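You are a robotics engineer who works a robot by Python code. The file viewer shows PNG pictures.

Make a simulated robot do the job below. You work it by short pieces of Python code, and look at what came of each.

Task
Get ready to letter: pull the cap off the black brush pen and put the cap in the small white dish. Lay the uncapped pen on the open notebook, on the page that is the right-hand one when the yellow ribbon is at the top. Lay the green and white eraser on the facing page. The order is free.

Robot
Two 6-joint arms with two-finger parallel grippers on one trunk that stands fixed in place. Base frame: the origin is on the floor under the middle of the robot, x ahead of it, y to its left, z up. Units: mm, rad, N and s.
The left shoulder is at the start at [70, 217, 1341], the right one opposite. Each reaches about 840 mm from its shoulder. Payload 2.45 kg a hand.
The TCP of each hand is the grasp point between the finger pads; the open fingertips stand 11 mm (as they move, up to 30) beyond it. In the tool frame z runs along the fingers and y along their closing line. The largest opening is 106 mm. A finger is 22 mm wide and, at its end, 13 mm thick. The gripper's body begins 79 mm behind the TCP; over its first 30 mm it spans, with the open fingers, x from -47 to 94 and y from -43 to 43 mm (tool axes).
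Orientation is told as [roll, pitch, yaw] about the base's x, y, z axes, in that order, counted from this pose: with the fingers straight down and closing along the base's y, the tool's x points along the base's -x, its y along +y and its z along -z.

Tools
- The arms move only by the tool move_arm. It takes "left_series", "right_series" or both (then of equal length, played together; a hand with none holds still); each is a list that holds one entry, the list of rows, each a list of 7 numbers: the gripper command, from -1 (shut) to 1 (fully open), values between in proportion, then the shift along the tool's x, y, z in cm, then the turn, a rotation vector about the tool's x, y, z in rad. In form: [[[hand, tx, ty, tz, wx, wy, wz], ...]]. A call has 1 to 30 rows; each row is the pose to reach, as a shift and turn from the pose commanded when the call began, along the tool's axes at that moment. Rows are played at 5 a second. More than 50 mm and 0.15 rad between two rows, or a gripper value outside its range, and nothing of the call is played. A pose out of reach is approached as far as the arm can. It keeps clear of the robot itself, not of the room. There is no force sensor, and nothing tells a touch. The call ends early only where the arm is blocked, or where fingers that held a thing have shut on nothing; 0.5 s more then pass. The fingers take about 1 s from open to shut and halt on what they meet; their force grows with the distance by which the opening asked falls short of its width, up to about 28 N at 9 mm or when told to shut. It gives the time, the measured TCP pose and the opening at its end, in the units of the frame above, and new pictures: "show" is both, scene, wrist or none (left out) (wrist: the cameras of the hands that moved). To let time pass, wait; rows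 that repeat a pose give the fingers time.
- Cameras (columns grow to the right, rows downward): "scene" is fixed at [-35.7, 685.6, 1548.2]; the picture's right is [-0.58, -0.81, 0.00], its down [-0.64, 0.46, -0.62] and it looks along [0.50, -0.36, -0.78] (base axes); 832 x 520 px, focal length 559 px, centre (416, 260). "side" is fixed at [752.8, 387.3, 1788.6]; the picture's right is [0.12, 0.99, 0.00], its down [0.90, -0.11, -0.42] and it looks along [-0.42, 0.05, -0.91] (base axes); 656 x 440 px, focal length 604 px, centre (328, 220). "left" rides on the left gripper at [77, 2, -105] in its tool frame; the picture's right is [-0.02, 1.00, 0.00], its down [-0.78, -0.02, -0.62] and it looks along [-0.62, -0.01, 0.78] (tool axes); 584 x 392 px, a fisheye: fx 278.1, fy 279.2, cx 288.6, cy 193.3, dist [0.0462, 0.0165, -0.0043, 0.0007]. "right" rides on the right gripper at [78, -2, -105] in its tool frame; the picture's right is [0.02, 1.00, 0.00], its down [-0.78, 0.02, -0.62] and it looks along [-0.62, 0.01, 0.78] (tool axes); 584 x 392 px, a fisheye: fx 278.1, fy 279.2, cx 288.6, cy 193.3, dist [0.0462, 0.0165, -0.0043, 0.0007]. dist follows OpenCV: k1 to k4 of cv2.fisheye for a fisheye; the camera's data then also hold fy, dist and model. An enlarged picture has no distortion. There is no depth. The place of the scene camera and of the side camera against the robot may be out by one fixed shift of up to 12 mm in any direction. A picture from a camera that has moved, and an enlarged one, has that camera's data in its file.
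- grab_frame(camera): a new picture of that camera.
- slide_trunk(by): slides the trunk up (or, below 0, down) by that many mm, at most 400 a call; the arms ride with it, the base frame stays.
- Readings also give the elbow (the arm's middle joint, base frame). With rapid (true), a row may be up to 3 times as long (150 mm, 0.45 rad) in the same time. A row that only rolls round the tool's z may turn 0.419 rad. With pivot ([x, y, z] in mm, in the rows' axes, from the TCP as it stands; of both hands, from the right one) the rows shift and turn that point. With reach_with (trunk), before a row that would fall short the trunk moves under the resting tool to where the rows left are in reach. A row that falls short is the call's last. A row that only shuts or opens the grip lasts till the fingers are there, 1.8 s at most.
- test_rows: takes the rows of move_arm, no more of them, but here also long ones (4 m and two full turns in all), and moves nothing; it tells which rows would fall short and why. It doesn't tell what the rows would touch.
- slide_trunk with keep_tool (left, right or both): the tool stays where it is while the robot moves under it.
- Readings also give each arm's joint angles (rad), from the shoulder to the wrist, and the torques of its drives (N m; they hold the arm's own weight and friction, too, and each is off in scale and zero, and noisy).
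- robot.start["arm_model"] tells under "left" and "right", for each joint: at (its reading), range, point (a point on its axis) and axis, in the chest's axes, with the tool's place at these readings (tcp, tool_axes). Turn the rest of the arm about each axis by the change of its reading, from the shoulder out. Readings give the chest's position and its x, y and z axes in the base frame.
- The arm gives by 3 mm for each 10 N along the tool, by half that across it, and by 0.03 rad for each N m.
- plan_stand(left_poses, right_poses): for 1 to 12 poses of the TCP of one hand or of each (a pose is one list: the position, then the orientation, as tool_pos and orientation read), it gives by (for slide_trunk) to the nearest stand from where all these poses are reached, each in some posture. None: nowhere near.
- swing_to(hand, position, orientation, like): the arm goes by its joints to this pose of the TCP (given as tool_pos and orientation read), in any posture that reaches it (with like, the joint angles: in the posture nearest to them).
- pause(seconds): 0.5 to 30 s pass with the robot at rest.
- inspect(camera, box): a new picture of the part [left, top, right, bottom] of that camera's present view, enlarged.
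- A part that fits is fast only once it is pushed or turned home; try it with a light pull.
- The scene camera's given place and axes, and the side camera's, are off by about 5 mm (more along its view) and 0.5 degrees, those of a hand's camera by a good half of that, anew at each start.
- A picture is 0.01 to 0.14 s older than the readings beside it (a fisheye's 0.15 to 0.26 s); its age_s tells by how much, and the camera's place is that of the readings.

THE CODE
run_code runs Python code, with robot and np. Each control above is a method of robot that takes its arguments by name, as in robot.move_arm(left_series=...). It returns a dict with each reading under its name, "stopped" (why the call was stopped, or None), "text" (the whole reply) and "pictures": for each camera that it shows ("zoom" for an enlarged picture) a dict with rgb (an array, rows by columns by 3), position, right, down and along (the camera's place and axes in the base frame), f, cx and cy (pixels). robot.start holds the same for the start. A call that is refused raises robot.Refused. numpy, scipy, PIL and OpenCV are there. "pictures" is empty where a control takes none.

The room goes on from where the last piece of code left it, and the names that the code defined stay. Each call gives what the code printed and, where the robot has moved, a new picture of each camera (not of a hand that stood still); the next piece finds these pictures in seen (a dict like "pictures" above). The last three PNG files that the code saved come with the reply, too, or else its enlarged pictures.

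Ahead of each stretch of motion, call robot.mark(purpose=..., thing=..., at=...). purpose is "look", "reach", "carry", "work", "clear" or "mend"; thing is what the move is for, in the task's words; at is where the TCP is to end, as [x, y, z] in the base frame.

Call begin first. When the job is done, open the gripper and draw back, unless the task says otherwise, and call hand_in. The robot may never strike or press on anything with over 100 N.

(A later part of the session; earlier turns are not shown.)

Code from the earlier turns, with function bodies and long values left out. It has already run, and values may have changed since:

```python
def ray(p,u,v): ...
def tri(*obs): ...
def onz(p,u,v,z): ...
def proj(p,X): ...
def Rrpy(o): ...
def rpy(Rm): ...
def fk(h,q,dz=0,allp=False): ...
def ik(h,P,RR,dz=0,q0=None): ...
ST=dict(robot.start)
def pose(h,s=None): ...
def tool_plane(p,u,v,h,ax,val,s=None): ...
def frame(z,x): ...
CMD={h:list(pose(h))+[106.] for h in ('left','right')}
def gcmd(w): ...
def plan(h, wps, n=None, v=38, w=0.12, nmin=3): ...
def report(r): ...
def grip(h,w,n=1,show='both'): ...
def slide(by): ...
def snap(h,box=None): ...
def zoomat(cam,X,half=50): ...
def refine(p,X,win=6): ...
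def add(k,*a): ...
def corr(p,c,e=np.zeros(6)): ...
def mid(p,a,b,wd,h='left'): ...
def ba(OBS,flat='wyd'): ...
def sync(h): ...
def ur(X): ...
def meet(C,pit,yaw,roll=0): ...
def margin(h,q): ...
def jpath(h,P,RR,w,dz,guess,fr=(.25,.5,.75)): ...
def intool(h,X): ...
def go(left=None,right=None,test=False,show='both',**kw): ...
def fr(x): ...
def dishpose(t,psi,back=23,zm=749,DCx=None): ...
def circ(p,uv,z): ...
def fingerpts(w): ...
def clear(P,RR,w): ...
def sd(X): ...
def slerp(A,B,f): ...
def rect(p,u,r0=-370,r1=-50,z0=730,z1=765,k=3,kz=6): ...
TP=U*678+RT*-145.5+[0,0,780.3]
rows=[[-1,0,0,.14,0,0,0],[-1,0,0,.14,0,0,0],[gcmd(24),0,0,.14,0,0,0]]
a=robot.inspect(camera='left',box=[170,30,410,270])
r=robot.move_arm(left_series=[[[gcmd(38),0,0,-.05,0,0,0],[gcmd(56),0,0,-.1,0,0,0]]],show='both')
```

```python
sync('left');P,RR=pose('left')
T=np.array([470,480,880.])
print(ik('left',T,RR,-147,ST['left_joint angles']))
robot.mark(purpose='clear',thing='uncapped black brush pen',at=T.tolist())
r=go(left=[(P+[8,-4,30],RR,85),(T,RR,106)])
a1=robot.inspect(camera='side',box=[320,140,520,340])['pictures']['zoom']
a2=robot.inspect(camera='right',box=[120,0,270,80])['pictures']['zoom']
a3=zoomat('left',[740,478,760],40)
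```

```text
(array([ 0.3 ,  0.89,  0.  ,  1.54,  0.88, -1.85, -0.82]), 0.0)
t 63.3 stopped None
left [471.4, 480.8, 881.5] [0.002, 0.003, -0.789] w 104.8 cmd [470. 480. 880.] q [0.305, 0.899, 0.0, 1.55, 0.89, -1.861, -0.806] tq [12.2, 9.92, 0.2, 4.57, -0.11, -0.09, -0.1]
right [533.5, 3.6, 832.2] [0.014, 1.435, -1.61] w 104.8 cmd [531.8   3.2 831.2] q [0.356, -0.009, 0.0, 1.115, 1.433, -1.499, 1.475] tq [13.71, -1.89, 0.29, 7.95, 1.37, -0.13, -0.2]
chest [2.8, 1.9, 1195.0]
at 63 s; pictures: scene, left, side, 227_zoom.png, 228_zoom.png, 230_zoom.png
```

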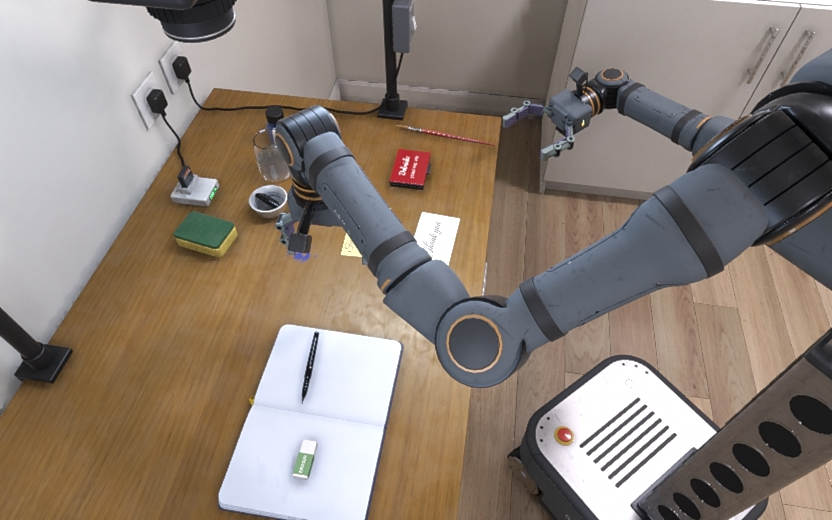

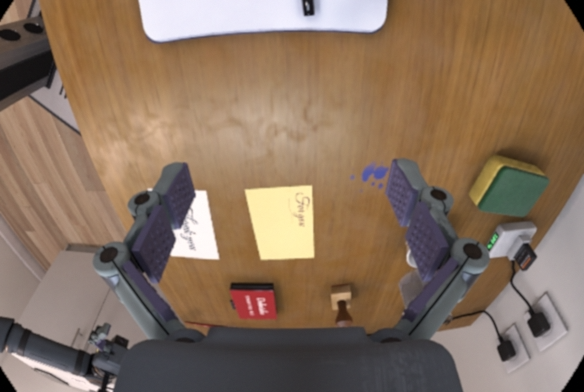

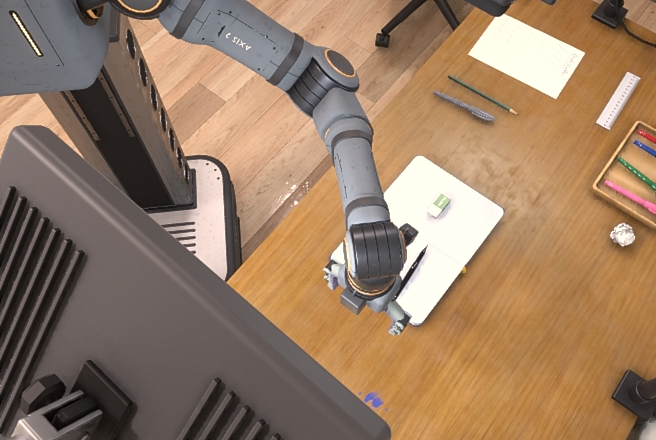

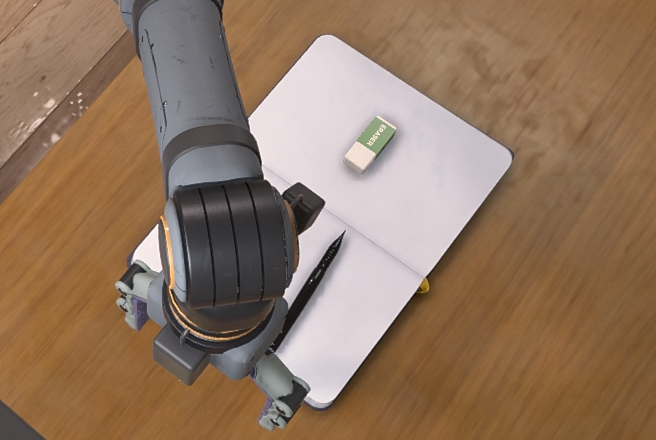

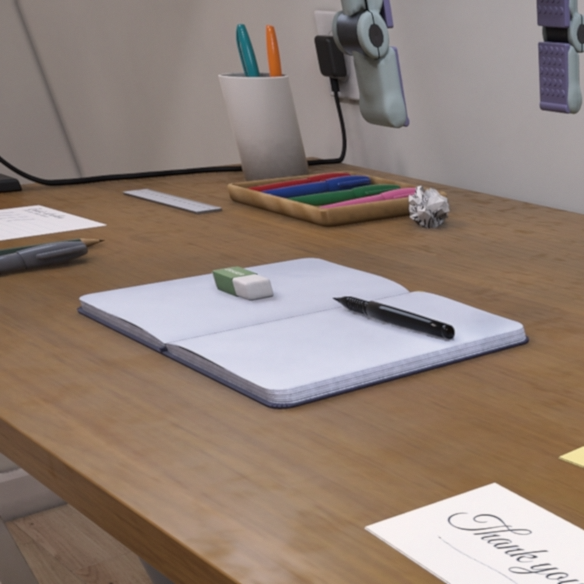

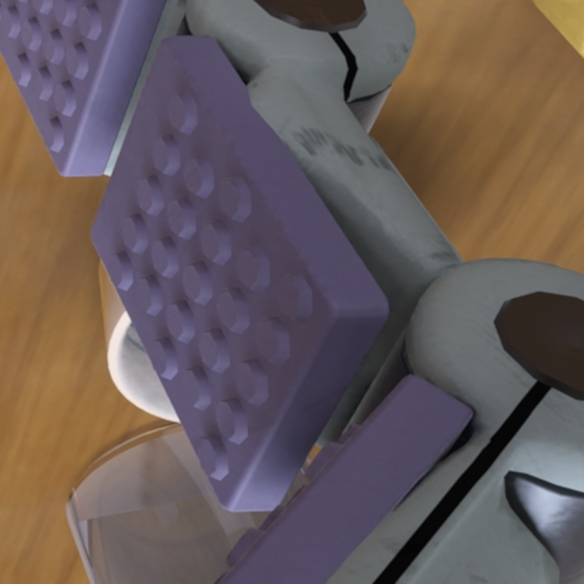

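```python
b1=robot.inspect(camera='scene',box=[233,165,303,235])
b2=robot.inspect(camera='scene',box=[200,300,440,520])
b3=robot.inspect(camera='right',box=[345,20,415,80])
```

```text
at 63 s; pictures: 232_zoom.png, 233_zoom.png, 234_zoom.png
```

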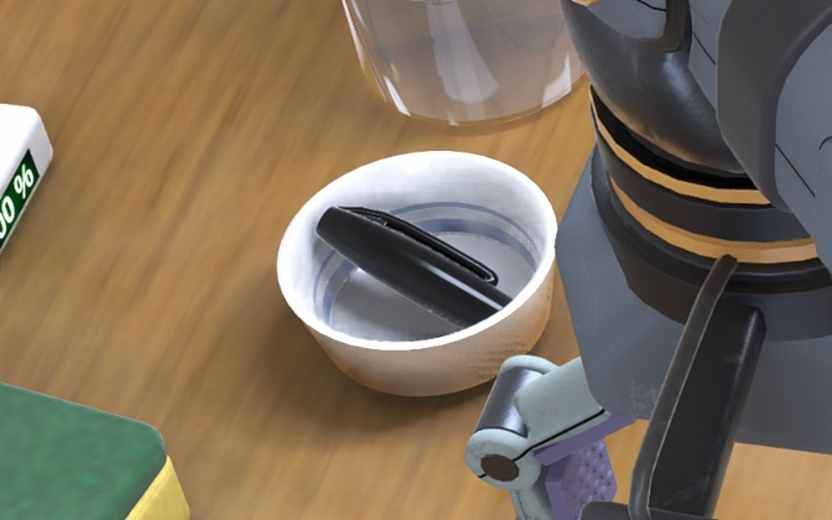

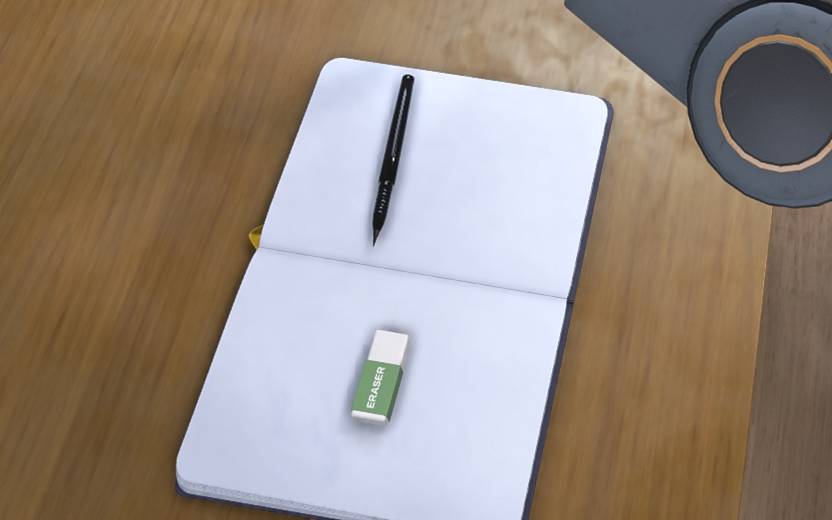

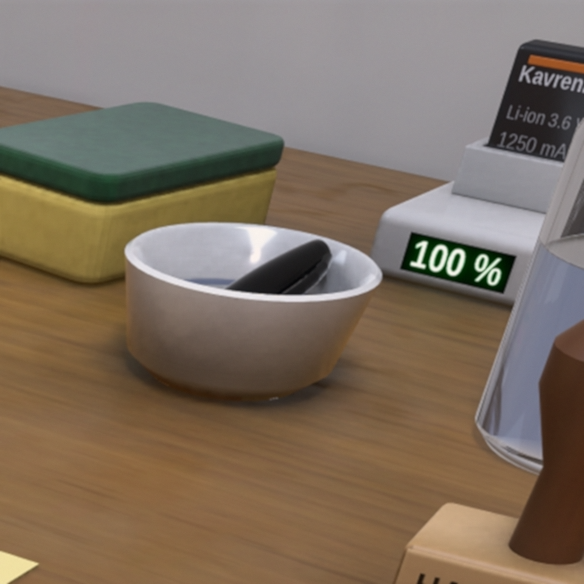

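Request:
hand_in()

```text
Handed in.
```

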